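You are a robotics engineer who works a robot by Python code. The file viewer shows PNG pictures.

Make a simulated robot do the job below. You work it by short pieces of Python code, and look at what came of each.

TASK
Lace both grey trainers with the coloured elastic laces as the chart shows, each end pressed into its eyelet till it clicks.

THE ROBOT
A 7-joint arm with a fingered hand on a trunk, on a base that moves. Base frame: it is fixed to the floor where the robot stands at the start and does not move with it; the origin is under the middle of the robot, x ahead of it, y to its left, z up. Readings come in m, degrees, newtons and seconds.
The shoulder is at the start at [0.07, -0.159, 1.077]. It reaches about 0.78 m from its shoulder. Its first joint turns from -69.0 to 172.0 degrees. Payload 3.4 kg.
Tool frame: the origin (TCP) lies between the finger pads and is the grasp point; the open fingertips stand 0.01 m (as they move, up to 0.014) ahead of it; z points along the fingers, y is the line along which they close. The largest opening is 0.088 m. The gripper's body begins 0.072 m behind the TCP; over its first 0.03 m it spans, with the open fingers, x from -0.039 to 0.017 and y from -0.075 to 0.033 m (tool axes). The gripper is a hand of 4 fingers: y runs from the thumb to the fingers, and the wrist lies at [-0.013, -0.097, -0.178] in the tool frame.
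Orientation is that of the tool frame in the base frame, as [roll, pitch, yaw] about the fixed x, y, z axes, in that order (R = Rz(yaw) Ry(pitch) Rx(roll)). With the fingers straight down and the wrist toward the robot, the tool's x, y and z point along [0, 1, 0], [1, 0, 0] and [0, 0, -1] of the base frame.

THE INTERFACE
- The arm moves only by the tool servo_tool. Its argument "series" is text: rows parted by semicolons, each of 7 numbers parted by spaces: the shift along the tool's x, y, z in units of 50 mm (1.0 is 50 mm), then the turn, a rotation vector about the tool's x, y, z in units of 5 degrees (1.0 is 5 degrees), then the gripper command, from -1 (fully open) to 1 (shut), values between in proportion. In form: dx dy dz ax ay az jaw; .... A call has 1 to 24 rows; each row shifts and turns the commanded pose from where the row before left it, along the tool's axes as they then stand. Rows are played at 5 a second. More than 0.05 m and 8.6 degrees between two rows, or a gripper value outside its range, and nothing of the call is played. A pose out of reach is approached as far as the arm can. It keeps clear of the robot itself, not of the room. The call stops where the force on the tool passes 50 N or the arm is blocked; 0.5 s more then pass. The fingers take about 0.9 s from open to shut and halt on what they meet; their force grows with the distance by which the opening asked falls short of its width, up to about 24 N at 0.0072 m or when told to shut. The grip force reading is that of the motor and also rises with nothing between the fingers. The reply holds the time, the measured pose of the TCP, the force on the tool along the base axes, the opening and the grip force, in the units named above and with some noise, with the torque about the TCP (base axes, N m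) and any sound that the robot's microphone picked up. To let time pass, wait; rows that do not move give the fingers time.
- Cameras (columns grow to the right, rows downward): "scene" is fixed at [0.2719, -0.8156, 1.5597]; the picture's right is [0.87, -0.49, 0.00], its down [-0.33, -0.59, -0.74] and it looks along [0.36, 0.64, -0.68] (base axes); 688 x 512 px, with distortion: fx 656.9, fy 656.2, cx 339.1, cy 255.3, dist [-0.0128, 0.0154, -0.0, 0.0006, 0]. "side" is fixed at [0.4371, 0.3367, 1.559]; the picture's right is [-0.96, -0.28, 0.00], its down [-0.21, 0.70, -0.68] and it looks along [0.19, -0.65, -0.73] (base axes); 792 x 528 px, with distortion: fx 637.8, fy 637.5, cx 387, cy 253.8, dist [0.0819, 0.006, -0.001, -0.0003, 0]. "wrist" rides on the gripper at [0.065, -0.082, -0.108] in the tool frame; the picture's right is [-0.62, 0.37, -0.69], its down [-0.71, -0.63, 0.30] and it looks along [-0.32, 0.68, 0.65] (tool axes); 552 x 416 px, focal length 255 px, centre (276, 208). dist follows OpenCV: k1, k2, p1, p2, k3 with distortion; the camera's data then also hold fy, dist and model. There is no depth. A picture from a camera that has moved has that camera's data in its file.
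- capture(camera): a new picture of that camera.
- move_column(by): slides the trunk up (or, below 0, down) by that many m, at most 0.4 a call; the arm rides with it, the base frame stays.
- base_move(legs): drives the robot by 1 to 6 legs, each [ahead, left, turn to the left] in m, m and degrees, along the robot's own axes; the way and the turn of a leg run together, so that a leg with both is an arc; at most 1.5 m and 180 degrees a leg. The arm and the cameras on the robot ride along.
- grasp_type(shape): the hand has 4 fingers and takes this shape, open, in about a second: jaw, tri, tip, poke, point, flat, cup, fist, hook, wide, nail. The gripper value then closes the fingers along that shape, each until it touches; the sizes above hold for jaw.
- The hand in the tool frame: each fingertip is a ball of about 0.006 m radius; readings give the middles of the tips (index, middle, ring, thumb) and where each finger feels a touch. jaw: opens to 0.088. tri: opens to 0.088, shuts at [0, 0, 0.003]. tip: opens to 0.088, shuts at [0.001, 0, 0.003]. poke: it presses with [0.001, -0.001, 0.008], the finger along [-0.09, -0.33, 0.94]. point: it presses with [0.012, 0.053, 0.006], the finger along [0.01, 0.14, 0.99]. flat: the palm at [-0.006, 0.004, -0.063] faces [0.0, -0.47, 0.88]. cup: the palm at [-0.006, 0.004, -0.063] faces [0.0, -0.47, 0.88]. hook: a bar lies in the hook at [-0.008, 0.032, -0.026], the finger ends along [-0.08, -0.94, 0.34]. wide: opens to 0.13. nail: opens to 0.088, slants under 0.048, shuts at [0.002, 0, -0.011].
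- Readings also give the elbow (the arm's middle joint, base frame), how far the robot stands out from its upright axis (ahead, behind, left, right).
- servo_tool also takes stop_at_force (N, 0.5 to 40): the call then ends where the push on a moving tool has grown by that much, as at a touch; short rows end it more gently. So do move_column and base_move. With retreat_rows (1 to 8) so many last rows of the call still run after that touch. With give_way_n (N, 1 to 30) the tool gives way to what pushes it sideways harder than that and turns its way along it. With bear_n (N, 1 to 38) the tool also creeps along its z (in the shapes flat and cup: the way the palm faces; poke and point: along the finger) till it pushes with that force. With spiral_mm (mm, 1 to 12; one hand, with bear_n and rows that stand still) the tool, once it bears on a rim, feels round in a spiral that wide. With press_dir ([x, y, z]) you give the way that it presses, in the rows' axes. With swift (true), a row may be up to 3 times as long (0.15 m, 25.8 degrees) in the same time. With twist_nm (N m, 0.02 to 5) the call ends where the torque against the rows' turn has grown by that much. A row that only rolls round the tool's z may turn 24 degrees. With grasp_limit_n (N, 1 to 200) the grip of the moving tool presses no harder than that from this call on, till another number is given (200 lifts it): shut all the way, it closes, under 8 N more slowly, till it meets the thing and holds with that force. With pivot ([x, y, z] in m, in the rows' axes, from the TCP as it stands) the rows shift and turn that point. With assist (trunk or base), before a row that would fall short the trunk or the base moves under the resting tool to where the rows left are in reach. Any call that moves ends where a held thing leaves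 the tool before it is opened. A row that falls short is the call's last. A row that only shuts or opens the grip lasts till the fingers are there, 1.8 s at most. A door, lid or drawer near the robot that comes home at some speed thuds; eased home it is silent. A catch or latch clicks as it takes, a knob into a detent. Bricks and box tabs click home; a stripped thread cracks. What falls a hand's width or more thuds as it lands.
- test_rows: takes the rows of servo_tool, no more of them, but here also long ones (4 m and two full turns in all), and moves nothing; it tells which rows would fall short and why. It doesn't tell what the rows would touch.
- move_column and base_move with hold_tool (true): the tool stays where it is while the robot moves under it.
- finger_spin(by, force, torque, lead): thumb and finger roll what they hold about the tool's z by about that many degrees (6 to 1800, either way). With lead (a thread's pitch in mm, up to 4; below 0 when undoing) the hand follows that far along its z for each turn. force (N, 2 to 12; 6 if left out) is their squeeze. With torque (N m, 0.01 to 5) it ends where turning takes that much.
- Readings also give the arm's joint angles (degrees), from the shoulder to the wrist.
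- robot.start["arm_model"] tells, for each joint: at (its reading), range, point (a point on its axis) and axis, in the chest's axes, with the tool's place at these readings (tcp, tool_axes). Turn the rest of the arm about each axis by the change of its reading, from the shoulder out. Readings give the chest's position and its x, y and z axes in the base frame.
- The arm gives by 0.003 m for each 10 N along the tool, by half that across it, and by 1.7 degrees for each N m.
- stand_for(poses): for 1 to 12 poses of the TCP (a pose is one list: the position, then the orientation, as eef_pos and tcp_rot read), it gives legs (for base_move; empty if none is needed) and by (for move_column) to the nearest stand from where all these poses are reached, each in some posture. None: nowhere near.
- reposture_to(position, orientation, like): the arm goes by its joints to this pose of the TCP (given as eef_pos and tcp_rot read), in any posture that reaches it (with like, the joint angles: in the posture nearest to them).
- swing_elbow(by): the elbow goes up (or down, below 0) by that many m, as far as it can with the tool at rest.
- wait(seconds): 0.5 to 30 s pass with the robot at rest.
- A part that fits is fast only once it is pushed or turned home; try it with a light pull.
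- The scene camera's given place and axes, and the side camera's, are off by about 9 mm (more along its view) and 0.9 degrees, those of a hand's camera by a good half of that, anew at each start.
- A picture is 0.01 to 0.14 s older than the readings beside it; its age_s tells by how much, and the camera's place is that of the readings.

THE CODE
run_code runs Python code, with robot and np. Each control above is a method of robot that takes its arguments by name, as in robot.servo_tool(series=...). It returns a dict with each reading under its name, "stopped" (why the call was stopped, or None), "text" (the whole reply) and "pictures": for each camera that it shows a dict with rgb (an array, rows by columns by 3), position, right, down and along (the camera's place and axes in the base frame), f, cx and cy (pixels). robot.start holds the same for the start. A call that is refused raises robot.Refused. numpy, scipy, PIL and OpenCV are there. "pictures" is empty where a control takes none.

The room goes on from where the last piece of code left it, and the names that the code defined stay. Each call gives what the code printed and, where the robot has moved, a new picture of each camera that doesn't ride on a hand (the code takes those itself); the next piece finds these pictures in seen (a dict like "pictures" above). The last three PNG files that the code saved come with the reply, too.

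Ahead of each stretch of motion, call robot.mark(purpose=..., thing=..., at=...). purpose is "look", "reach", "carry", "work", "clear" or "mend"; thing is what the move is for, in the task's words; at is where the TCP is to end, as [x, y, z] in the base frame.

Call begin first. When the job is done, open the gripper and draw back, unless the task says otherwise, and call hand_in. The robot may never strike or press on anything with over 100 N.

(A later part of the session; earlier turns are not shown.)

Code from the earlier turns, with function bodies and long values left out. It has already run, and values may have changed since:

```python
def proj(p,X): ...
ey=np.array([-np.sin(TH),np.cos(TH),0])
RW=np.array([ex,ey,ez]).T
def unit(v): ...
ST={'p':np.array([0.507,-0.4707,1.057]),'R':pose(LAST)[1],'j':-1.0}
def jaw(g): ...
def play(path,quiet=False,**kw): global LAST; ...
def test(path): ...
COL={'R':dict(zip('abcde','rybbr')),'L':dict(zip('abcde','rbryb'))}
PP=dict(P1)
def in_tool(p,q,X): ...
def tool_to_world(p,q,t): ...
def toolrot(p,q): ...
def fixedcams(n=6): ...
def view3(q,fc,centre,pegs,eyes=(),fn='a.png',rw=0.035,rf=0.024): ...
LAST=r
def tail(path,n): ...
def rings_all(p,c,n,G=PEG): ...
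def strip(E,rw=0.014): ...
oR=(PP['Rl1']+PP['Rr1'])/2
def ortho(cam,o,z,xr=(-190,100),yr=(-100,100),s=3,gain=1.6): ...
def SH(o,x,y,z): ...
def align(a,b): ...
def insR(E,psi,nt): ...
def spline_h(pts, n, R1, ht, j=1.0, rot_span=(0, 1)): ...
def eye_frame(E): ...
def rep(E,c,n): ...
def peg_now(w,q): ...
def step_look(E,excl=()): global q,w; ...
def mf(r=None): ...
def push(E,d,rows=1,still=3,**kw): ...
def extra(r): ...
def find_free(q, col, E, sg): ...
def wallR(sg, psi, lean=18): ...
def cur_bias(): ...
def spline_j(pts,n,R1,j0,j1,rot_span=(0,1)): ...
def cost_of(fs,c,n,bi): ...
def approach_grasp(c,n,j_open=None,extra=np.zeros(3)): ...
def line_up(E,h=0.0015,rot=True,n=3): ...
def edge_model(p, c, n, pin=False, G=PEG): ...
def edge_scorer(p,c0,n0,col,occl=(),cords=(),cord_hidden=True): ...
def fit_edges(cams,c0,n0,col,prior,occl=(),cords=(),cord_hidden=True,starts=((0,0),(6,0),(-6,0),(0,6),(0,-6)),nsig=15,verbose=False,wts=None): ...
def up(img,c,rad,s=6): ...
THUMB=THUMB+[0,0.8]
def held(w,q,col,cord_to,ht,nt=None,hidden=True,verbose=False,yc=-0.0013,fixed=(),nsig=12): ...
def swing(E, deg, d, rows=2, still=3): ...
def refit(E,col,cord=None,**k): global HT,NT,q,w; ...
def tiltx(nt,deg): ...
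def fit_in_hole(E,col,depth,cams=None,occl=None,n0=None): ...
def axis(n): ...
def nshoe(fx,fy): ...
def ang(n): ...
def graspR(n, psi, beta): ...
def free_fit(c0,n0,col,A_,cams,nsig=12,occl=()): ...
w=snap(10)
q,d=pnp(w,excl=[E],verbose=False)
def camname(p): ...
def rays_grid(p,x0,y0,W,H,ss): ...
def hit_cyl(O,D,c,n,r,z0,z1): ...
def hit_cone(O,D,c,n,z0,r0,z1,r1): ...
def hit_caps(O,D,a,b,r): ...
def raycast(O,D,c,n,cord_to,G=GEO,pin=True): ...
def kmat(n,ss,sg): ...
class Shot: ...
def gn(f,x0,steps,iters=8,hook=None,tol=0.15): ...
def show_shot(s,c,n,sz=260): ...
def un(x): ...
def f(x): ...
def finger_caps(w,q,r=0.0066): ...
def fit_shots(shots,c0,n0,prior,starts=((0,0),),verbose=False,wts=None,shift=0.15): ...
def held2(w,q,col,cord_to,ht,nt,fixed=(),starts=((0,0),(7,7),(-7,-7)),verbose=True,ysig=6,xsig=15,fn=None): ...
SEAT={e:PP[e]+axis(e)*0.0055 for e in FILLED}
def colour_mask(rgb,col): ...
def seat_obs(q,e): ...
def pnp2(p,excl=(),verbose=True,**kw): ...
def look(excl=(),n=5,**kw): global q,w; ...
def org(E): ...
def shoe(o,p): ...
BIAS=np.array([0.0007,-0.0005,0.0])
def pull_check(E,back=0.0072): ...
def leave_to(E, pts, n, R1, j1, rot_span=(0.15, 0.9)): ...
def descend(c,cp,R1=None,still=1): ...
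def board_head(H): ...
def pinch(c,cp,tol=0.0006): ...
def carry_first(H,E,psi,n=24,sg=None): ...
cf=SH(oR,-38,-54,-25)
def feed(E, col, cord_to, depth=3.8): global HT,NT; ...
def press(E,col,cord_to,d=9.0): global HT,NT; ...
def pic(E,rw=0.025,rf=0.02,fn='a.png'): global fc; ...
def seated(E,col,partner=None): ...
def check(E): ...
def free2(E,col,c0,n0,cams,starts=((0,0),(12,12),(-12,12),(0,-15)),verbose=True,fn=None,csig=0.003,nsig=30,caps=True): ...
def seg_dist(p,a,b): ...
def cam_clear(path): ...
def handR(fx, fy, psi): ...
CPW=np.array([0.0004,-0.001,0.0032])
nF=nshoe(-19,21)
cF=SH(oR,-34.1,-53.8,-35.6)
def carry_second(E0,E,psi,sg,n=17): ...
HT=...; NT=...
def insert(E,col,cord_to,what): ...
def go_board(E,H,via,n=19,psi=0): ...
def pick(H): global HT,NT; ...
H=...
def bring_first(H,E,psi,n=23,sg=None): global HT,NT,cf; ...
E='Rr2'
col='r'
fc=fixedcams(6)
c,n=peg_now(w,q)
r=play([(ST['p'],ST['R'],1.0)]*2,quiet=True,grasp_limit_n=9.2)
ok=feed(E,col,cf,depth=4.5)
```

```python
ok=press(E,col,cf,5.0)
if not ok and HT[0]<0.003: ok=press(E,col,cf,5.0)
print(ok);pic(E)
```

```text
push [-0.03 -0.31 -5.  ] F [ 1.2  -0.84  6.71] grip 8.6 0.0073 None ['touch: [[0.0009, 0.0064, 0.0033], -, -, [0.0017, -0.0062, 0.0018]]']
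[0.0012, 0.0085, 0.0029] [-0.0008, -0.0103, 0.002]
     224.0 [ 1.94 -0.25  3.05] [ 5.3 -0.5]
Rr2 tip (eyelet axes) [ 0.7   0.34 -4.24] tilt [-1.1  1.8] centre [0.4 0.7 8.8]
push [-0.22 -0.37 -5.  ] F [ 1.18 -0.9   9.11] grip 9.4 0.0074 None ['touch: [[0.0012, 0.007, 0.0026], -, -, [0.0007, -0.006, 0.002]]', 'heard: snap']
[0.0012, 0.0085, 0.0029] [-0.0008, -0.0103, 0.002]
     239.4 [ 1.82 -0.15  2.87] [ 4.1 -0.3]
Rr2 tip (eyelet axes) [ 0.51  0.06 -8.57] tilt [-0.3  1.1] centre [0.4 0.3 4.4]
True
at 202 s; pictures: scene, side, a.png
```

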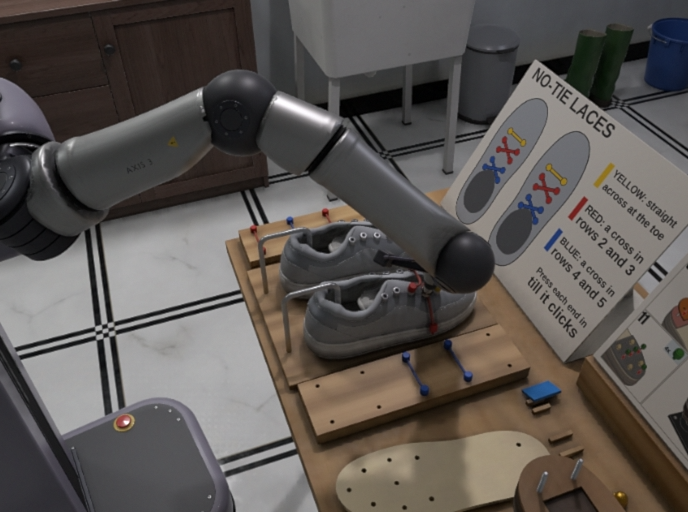

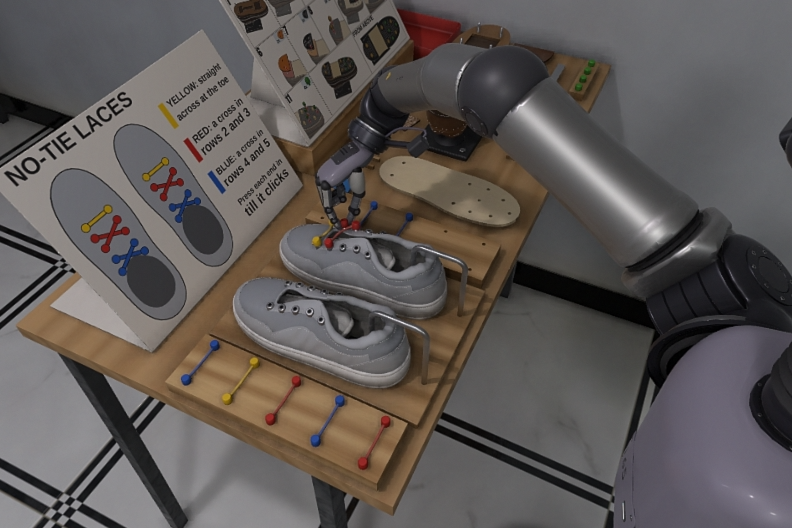

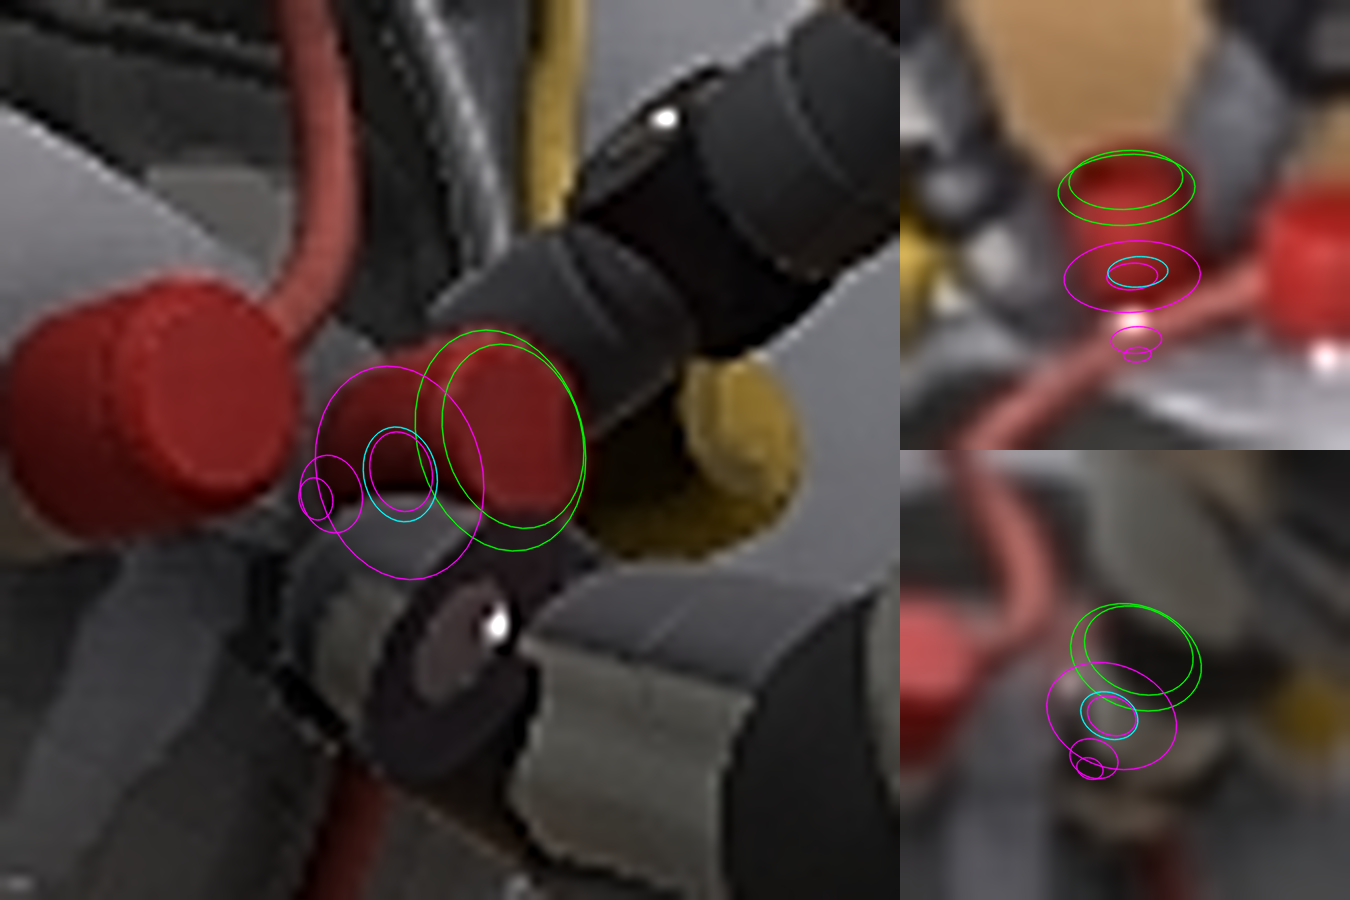

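```python
def check(E):
    F=mf()@axis(E);robot.mark(purpose='work',thing='lace end, light pull to check it',at=list(ST['p']+axis(E)*0.004))
    Fz=pull_check(E,(F*0.78+2.7)/1000)
    if Fz>-0.6: Fz=pull_check(E,(Fz*0.7+1.3)/1000)
    return Fz<-0.6
def measure_free(E,col,sg,cam=1):
    global fc,cF,nF
    look(excl=[E]);fc=fixedcams(8);c,A_=find_free(q,col,E,sg);print(shoe(org(E),c))
    cF,nF=free2(E,col,c,nshoe(0,-20*sg),[q]+([fc[cam]] if cam is not None else []),fn='b.png',starts=((0,0),(15,10),(-15,10),(15,-10),(-15,-10)))
    view3(q,fc,cF,[(cF,nF)],fn='a.png',rw=0.02,rf=0.02)
seated(E,col);print(check(E));measure_free(E,col,-1)
```

```text
pull [ 1.78 -0.26 -2.39] 9.2 None []
True
pnp mm [ 0.11  0.17 -0.11] deg [-0.   -0.01  0.07] sd [0.05 0.08 0.23] Ll1:0.2 Lr1:0.1 Lr2:0.0 Lr3:0.0 Lr4:0.5 Lr5:0.1 Rl3:0.0 Rl4:0.1 Rl5:0.2 Rr4:0.0 Rr5:0.0 hLel:0.5 hRdl:0.3 sRl1:0.5 sRr3:0.2 sRl2:0.6
[-17.6 -56.  -41.1]
     250.8 [-17.2 -55.6 -41. ] [18.9 14.1] 61.4
     251.2 [-17.1 -55.6 -41.1] [15.1 14.4] 61.5
     253.5 [-17.  -55.6 -41.3] [15.3 13.9] 61.6
     253.9 [-17.2 -55.6 -41.1] [15.8 14.1] 61.5
     268.3 [-17.  -55.4 -41.6] [10.7 15.7] 61.9
at 204 s; pictures: scene, side, b.png, a.png
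```

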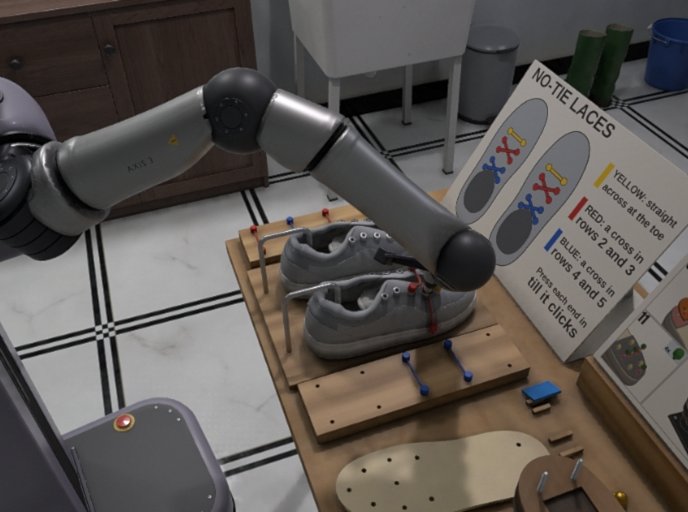

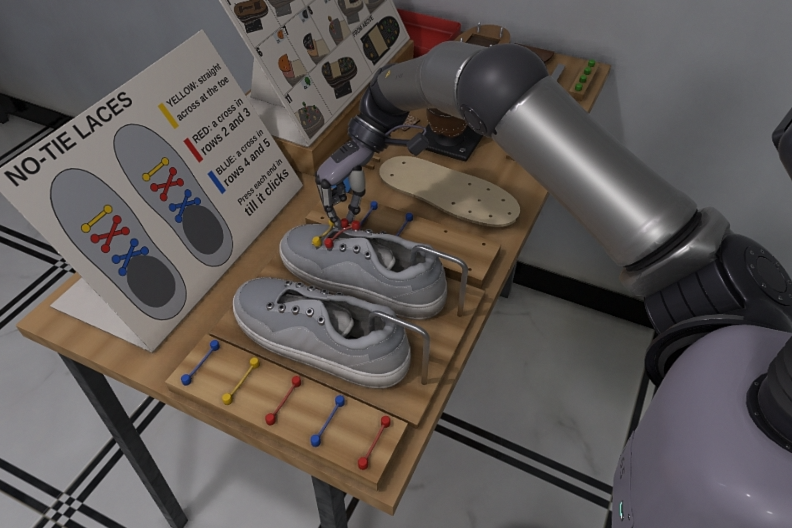

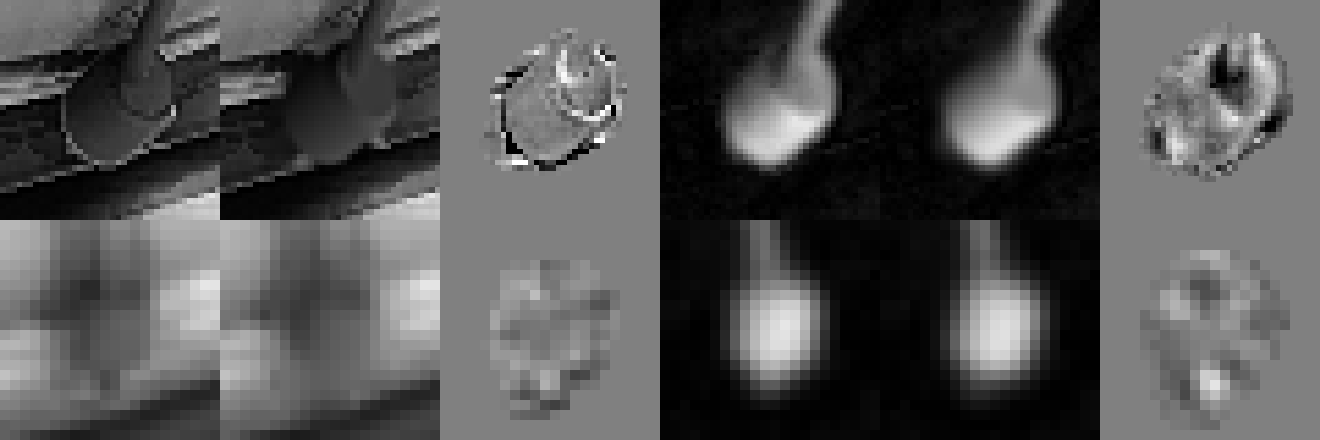

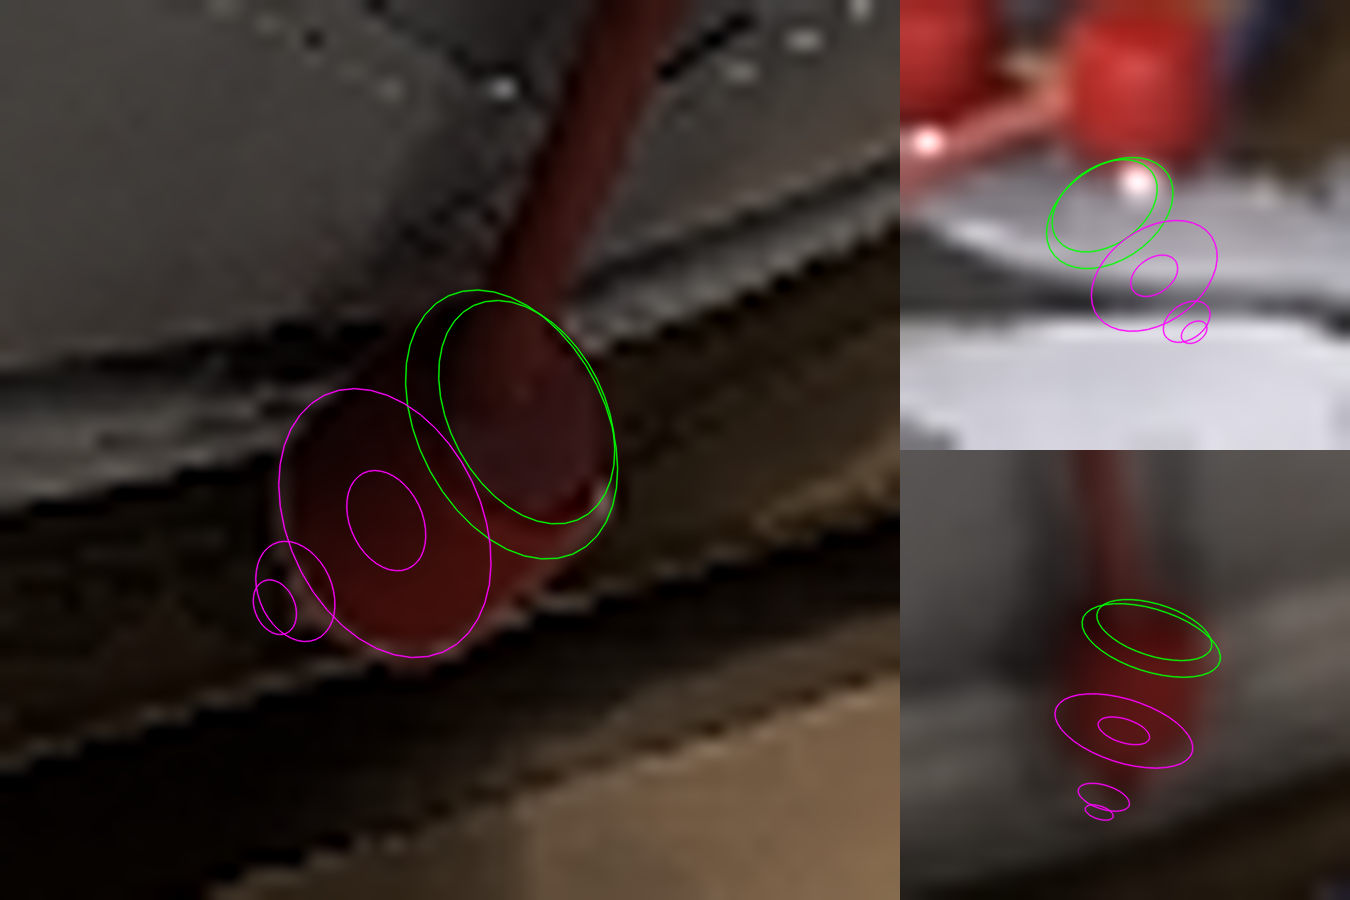

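```python
def go_free(E,col,R1,sg,n=14):
    nm={'r':'red','b':'blue','y':'yellow'}[col];o=org(E);print('peg in tool',np.round(np.degrees(np.arcsin(R1.T@nF)),1))
    pgr=cF+0.001*nF-R1@CPW-BIAS;pg=pgr-R1[:,2]*0.016+sg*ey*0.001;a=(SEAT[E]-o)@RW*1000;g=(pg-o)@RW*1000
    path=tail(leave_to(E,[SH(o,a[0]*.7+g[0]*.3,sg*48,a[2]+12),SH(o,a[0]*.2+g[0]*.8,g[1]+sg*3,a[2]-10),pg],n,R1,jaw(.022),rot_span=(.25,.95)),1)
    t=test(path+[(pgr,R1,jaw(.022))]);cl=cam_clear(path+[(pgr,R1,0)]);print(t.split('\n')[0],'camera',cl)
    if not t.startswith('every row') or cl<16: print(t);return False
    robot.mark(purpose='clear',thing=nm+' lace, first end',at=list(path[4][0]));play(path[:1],quiet=True)
    robot.mark(purpose='reach',thing='free end of the '+nm+' lace',at=list(pgr));r=play(path[1:]);look();return not r['stopped']
def down_free(still=2):
    r=play(descend(cF+0.001*nF,CPW,still=still),quiet=True);print(mf(),r['stopped'],r['fingertips'][0],r['fingertips'][3])
    look();print('contact point in tool',np.round(in_tool(w,q,cF+0.001*nF)*1000,2))
nF=nshoe(14,14);cF=SH(oR,-17.1,-55.6,-41.2)
if go_free(E,col,handR(12,-6,2),-1):
    fc=fixedcams(8);c,n=free2(E,col,cF,nF,[fc[1]],starts=((0,0),),csig=0.0007,nsig=8)
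    view3(q,fc,cF,[(cF,nF)],fn='b.png',rw=0.03,rf=0.02)
    if np.linalg.norm(c-cF)<0.0015: down_free();fc=fixedcams(8);view3(q,fc,cF,[(cF,nF)],fn='a.png',rw=0.03,rf=0.02)
```

```text
peg in tool [ 19.4   2.6 -70.4]
every row is in reach camera 90
clock=208.3 pos=[0.6952, -0.3396, 0.8609] rot=[-168.2, -6.1, 80.6] force=[-0.3, 0.2, -0.1] gap=0.0211 force=0.0 joint angles=[120.7, 4.6, -45.0, 85.8, -100.7, 46.8, 106.8] | stopped: None | joints allow a turn about the tool's z of: [40.0, -70.0]
pnp mm [-0.67 -0.28 -0.29] deg [-0.1   0.12  0.12] sd [0.07 0.09 0.18] Rl3:0.1 Rl4:0.1 Rr4:0.0 Rr5:0.0 hRcl:0.1 sRl1:0.5 sRr1:0.4 sRr3:0.7 sRl2:0.9 sRr2:0.5
     22.3 [-17.1 -55.1 -41.2] [11.1 13.2] 61.3
to go (tool) [ 0.7  0.  16. ]
[-0.01 -0.69  0.85] None [0.0, 0.0166, 0.0027] [-0.0004, -0.0185, 0.0021]
pnp mm [ 1.17 -0.3   0.78] deg [-0.02  0.09  0.09] sd [0.07 0.09 0.13] Rl3:0.1 Rl4:0.1 Rr4:0.1 Rr5:0.0 hRcl:0.3 hRdr:0.3 sRl1:0.7 sRr1:0.1 sRr3:0.6 sRl2:1.0 sRr2:0.6
contact point in tool [-0.23 -1.42  2.72]
at 210 s; pictures: scene, side, b.png, a.png
```

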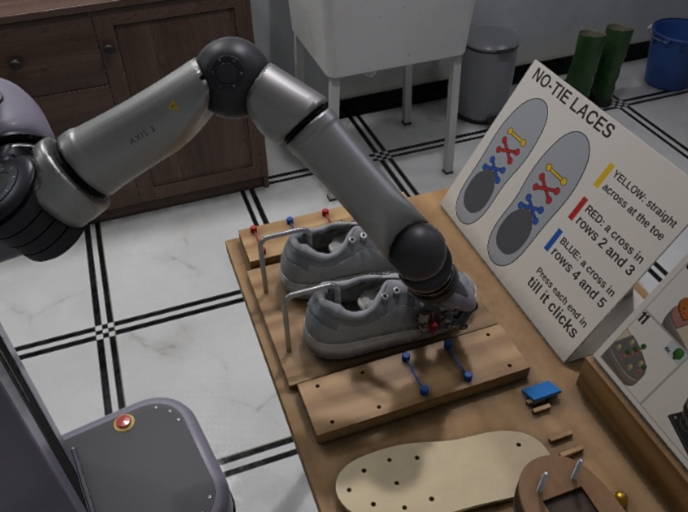

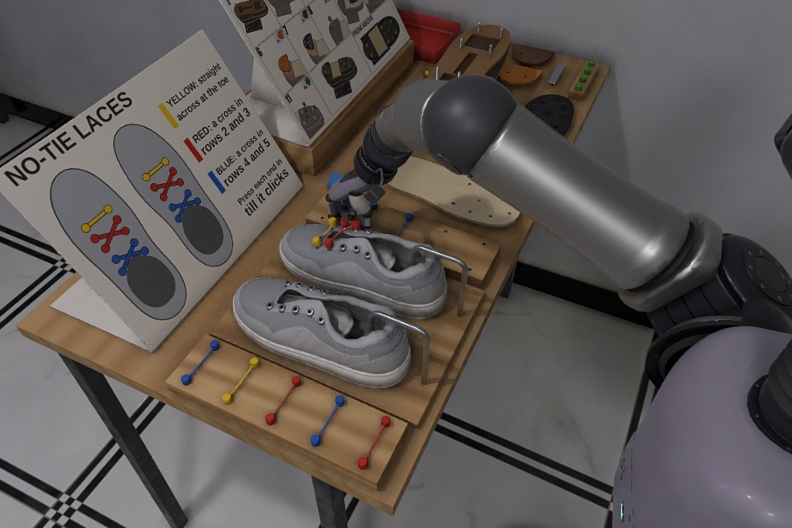

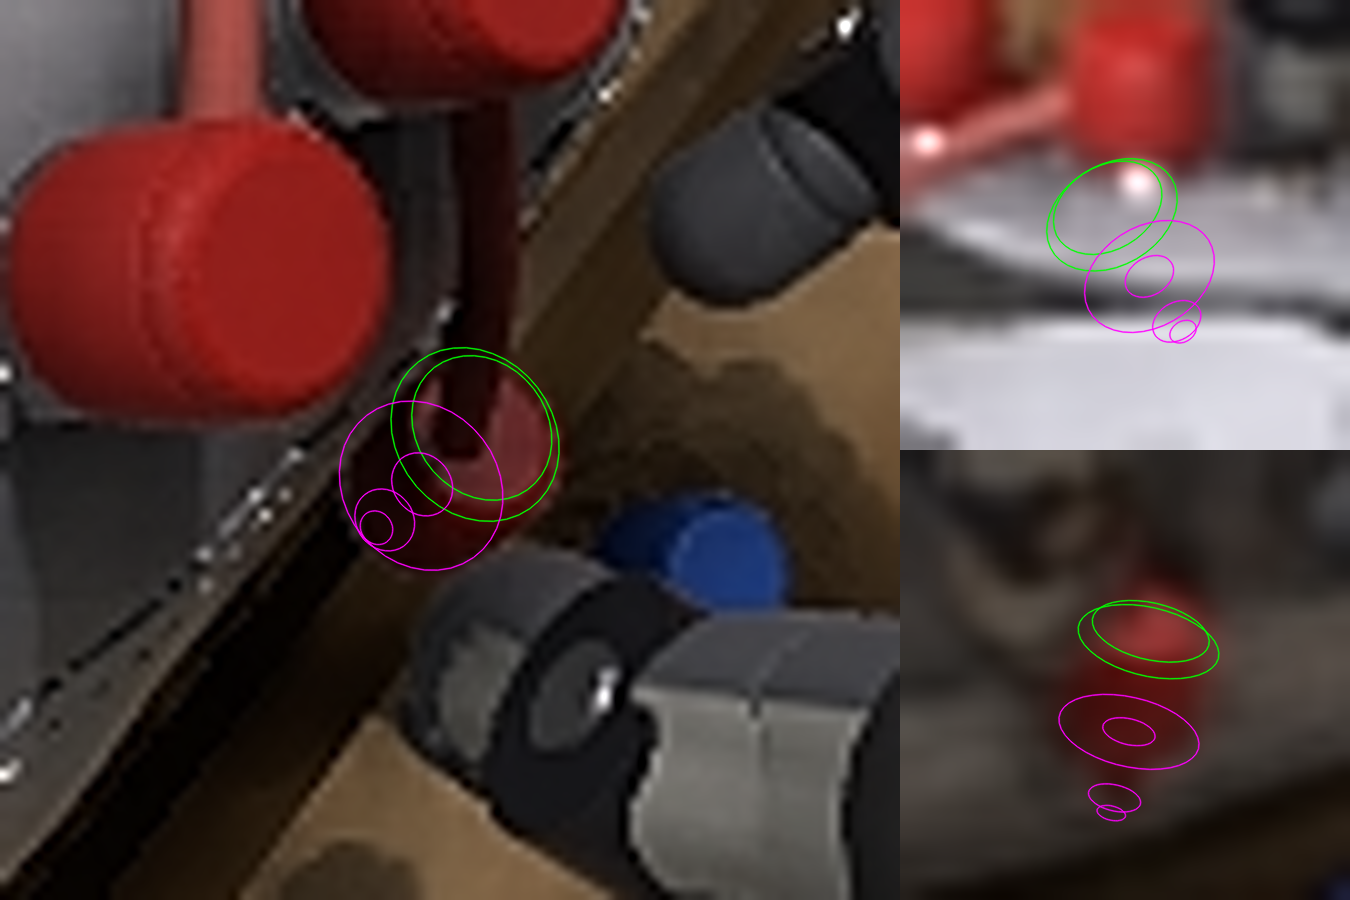

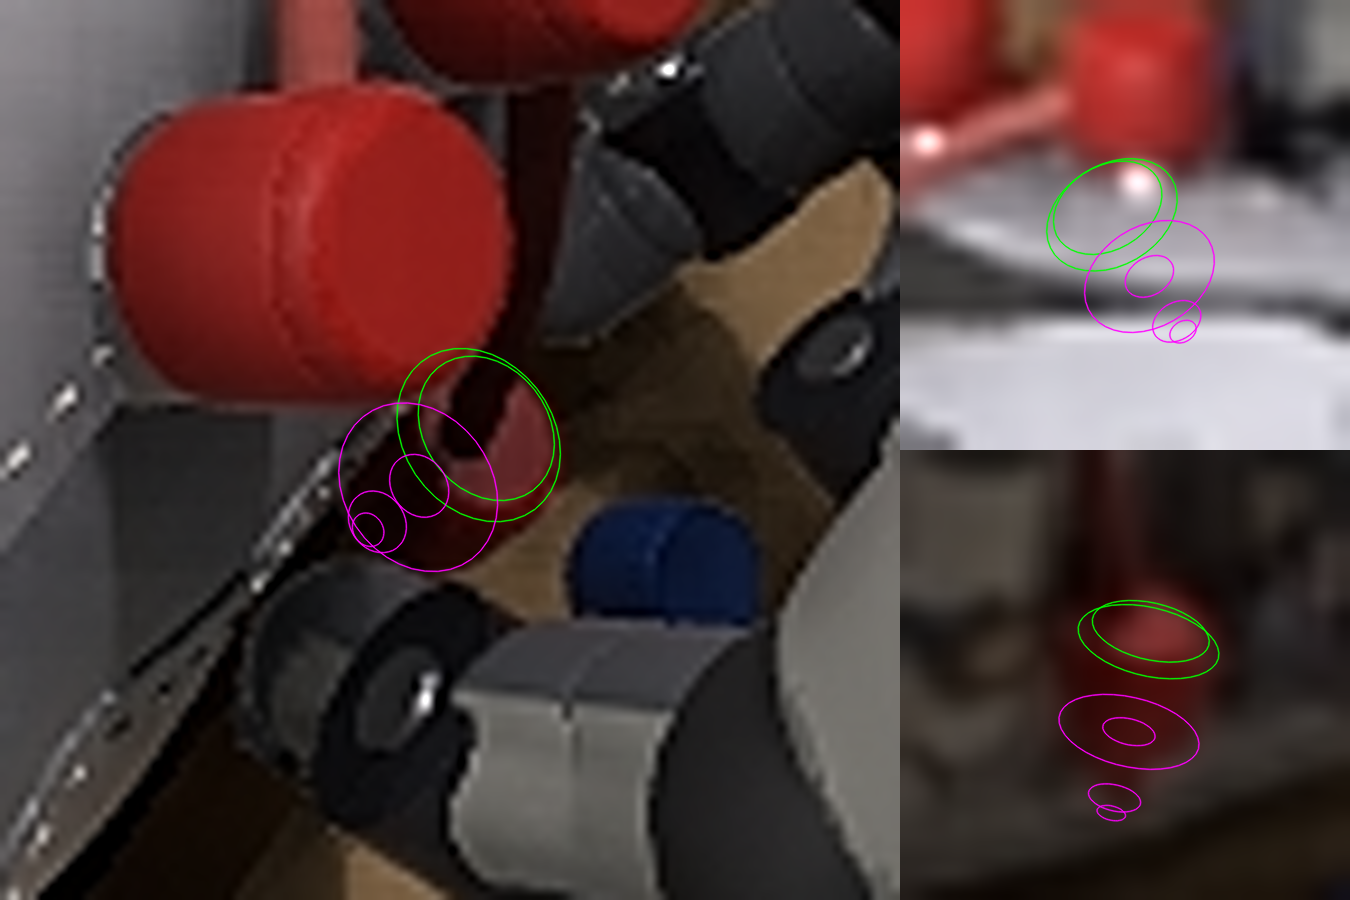

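```python
def pinch(c,cp,tol=0.0006):
    e=in_tool(w,q,c)-cp;e[1]*=abs(e[1])>0.0015;e[2]*=abs(e[2])>0.0009;e[0]*=abs(e[0])>tol
    p=ST['p']+ST['R']@e;R=ST['R'];print('centring by',np.round(e*1000,1))
    r=play(([(p,R,ST['j'])] if np.any(e) else [])+[(p,R,1.0)]*3,quiet=True,grasp_limit_n=9)
    print('pinch',r['finger_gap'],r['finger_force'],r['stopped'],extra(r),r['fingertips'][0],r['fingertips'][3],r.get('touch'));return r
def bring_second(E0,E,col,psi,sg,tol=0.0006,n=17):
    global HT,NT
    nm={'r':'red','b':'blue','y':'yellow'}[col]
    r=pinch(cF+0.001*nF,CPW,tol=tol);tc=r.get('touch')
    if not(tc and tc[0] and tc[3] and tc[0][1]-tc[3][1]>0.009): print('NOT HELD');return False
    NT=toolrot(w,q).T@nF;NT[1]*=.7;NT=unit(NT);HT=np.array([0.0008,-0.0012,0.0024])-0.001*NT
    path=carry_second(E0,E,psi,sg,n);t=test(path);print(t.split('\n')[0])
    if not t.startswith('every row') or cam_clear(path)<16: print(t);return False
    robot.mark(purpose='carry',thing='free end of the '+nm+' lace',at=list(path[-1][0]))
    r=play(path);print(extra(r),r['fingertips'][0],r['fingertips'][3])
    if r['stopped']: return False
    look(excl=[E]);c,n_,HT,NT=held2(w,q,col,SEAT[E0],HT,NT,fn='b.png',ysig=10);rep(E,c,n_);pic(E);return True
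E0,E='Rr2','Rl3'
ok=bring_second(E0,E,col,-42,-1)
```

```text
centring by [-0.6 -0.  -0. ]
pinch 0.0095 8.8 None [] [0.0004, 0.0103, 0.0028] [0.0003, -0.0091, 0.0023] [[0.0007, 0.0071, 0.0037], None, None, [0.0003, -0.0046, 0.0023]]
cord [60, 57, 53, 47, 40, 34, 30, 31, 33, 34, 37, 44, 51, 55, 56, 57, 57, 57] camera 91
every row is in reach
clock=216.3 pos=[0.683, -0.2538, 0.9155] rot=[171.4, -3.4, 39.8] force=[0.3, 0.2, 0.0] gap=0.0095 force=8.9 joint angles=[149.6, 6.4, -8.3, 118.1, -107.9, -27.5, 141.0] | stopped: None | touch: [[0.0013, 0.0071, 0.003], -, -, [0.0001, -0.0053, 0.002]] / joints allow a turn about the tool's z of: [160.0, -260.0]
[] [0.0004, 0.0103, 0.0028] [0.0003, -0.0091, 0.0023]
pnp mm [ 0.15 -0.15  1.14] deg [ 0.09  0.06 -0.  ] sd [0.04 0.08 0.15] Lr1:0.0 Lr2:0.0 Lr3:0.1 Lr4:0.0 Lr5:0.1 Rl4:0.2 Rl5:0.2 hRdr:0.3 sRl1:0.3 sRr1:0.3 sRl2:0.4
     192.3 [0.33 1.02 2.06] [26.1  0.4]
     193.1 [0.29 1.06 2.12] [27.   0.2]
     198.0 [0.28 1.03 2.12] [25.6  0.3]
Rl3 tip (eyelet axes) [ 0.23 -4.04  8.17] tilt [3.5 6. ] centre [ 1.  -2.7 21.1]
at 216 s; pictures: scene, side, b.png, a.png
```

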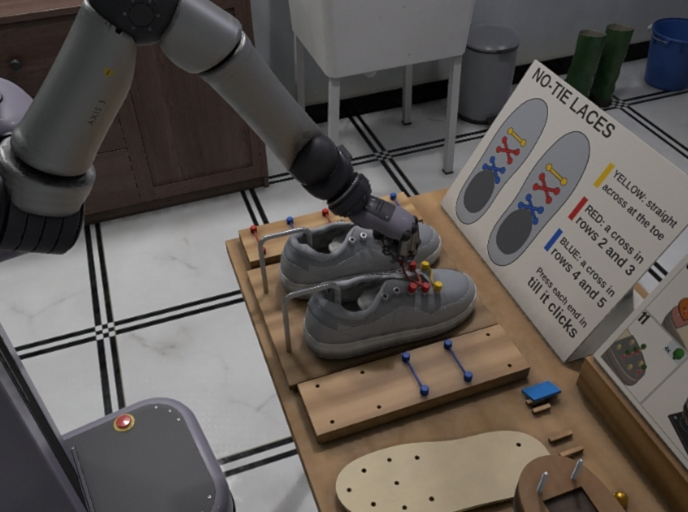

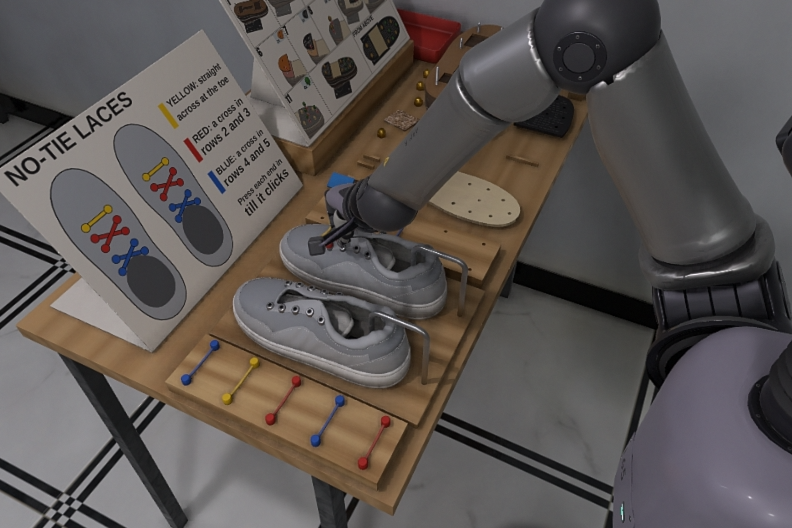

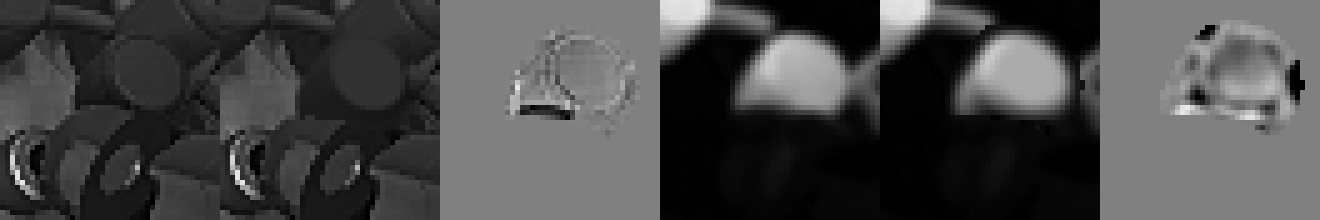

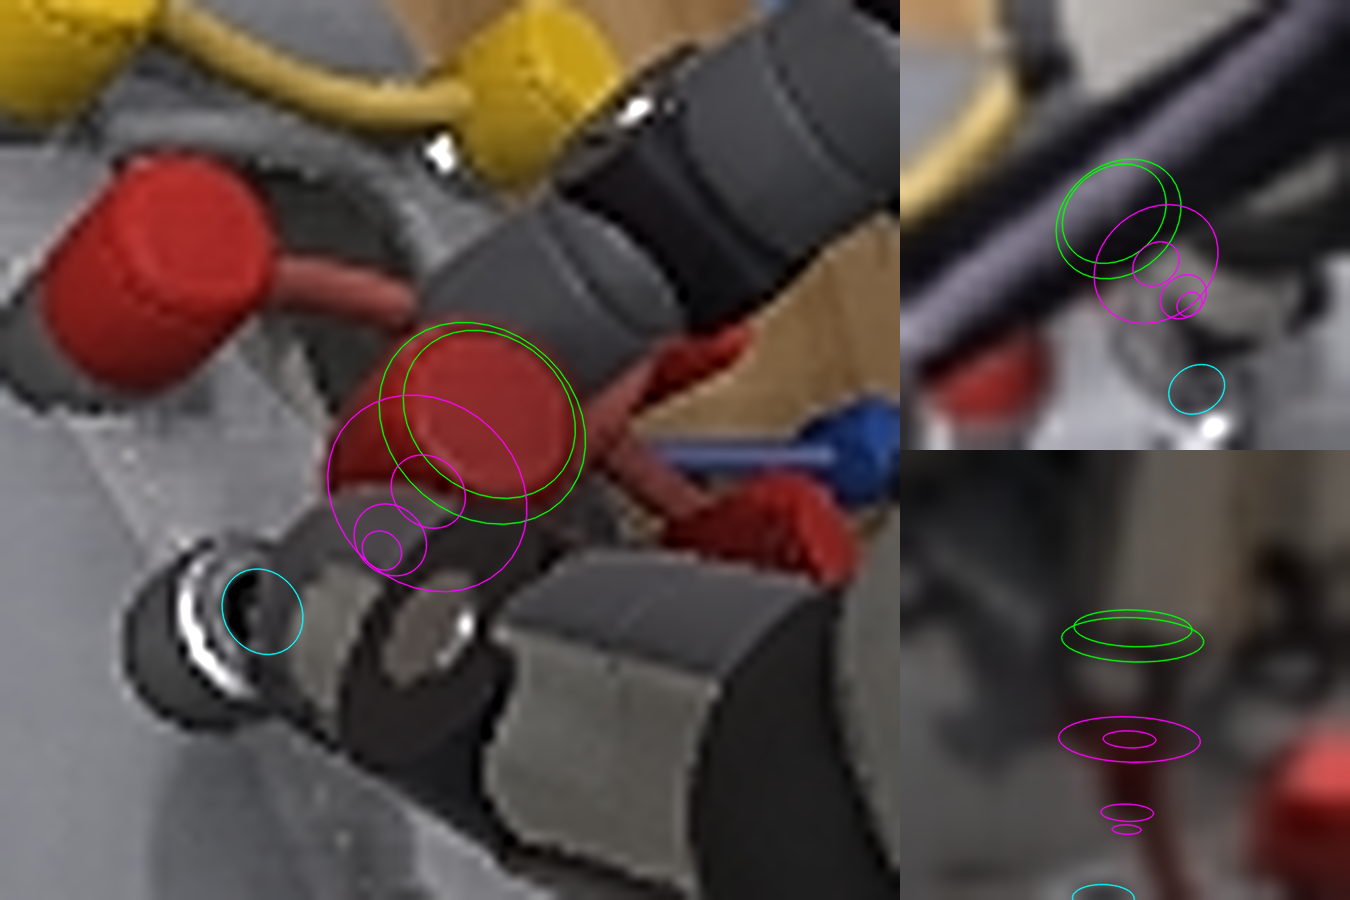

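```python
THUMB0=np.array(THUMB).copy()
_held2=held2
def held2(w,q,*a,**k):
    global THUMB
    ft=np.array(LAST['fingertips'])[3];ref=np.array([0.0002,-0.0113,0.0024]);ft=np.array([ref[0],ft[1],ref[2]])
    THUMB=THUMB0+(proj(q,tool_to_world(w,q,ft))[0]-proj(q,tool_to_world(w,q,ref))[0])
    return _held2(w,q,*a,**k)
c,n,HT,NT=held2(w,q,col,SEAT[E0],HT,NT,fn='b.png',ysig=10);rep(E,c,n)
ok=insert(E,col,SEAT[E0],'free end of the red lace, into the left eyelet of row 3');print(ok);pic(E)
```

```text
120.0 [0.15 1.18 2.2 ] [27.4 -0.3]
     120.4 [0.32 1.   1.97] [25.5 -0.3]
     121.1 [0.14 1.2  2.33] [26.6  0.3]
Rl3 tip (eyelet axes) [ 0.21 -4.57  8.02] tilt [3.8 7.4] centre [ 1.1 -2.9 20.9]
Rl3 tip (eyelet axes) [-0.84 -0.12  1.39] tilt [-0.   0.3] centre [-0.8 -0.1 14.4]
F [-0.12 -1.03  2.76] 8.6 0.0095 None [] [0.0004, 0.0103, 0.0028] [0.0003, -0.0091, 0.0023]
     110.8 [0.47 1.04 1.58] [29.2 -1.1]
Rl3 tip (eyelet axes) [-0.01 -0.35 -2.09] tilt [0.5 2.3] centre [ 0.1  0.2 10.9]
offset from the pinch line -0.36
push [-0.06 -0.09 -9.5 ] F [ 0.47 -1.84 11.08] grip 9.2 0.0098 None ['touch: [[-0.0002, 0.0073, 0.0041], -, -, [0.0012, -0.0051, 0.0024]]']
[0.0004, 0.0103, 0.0028] [0.0007, -0.0087, 0.0022]
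     105.1 [0.97 1.18 1.09] [29.4 -0.4]
Rl3 tip (eyelet axes) [-0.2  -0.71 -6.68] tilt [0.8 2.1] centre [-0.  -0.2  6.3]
False
at 220 s; pictures: scene, side, b.png, a.png
```

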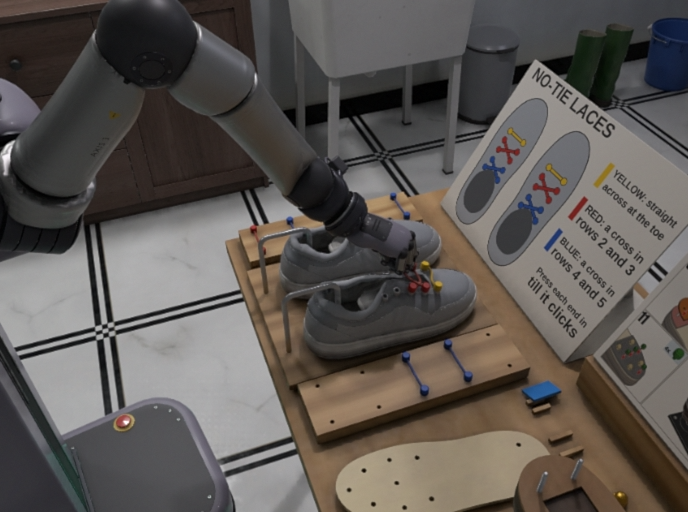

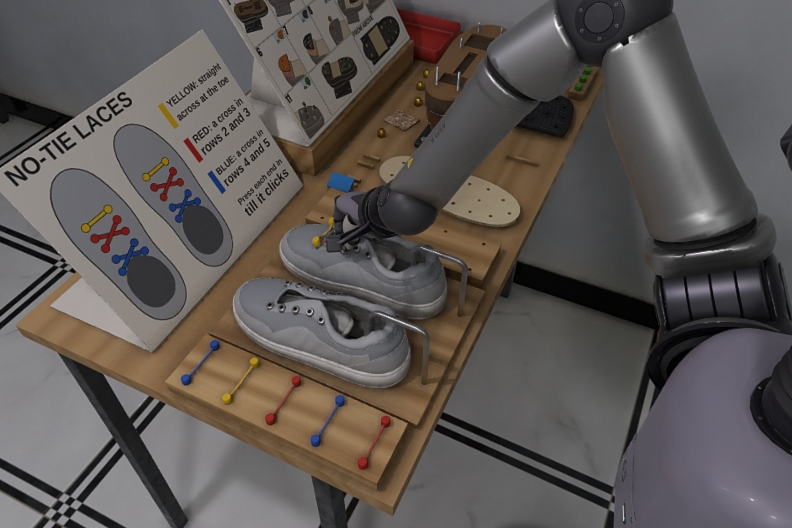

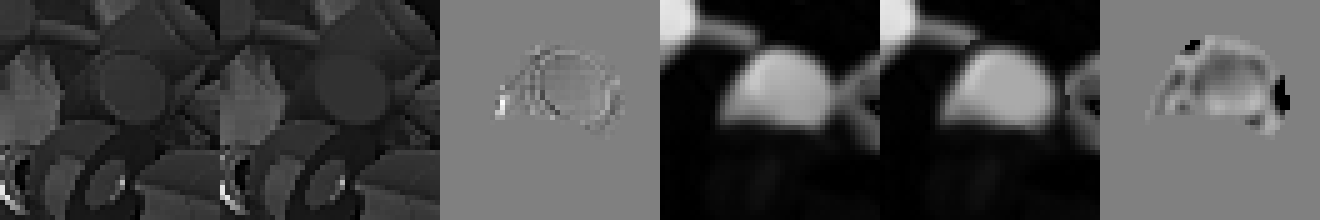

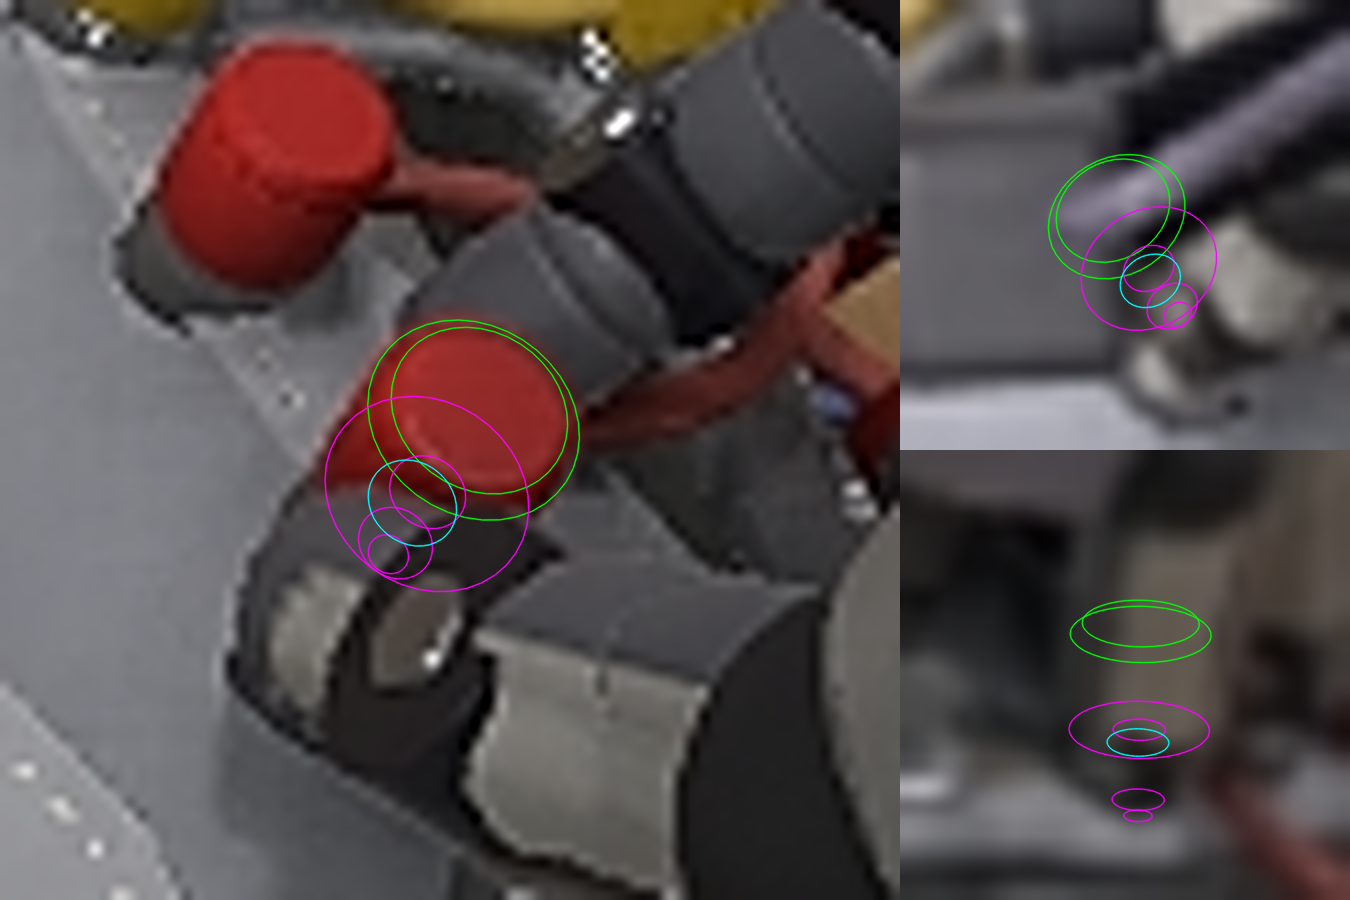

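```python
ok=press(E,col,SEAT[E0],2.2);print(ok,LAST['wrist_torque']);pic(E)
```

```text
push [ 0.01  0.12 -2.2 ] F [ 1.55 -2.58 14.73] grip 8.6 0.0099 None ['touch: [[-0.0012, 0.0078, 0.0055], -, -, [0.0009, -0.0054, 0.0023]]', 'heard: snap']
[0.0004, 0.0103, 0.0028] [0.0007, -0.0087, 0.0022]
     107.2 [0.98 1.18 1.08] [29.3 -0.6]
Rl3 tip (eyelet axes) [-0.3  -0.75 -6.94] tilt [0.3 2.2] centre [-0.2 -0.3  6.1]
True [-0.09, -0.04, 0.0]
at 221 s; pictures: scene, side, a.png
```

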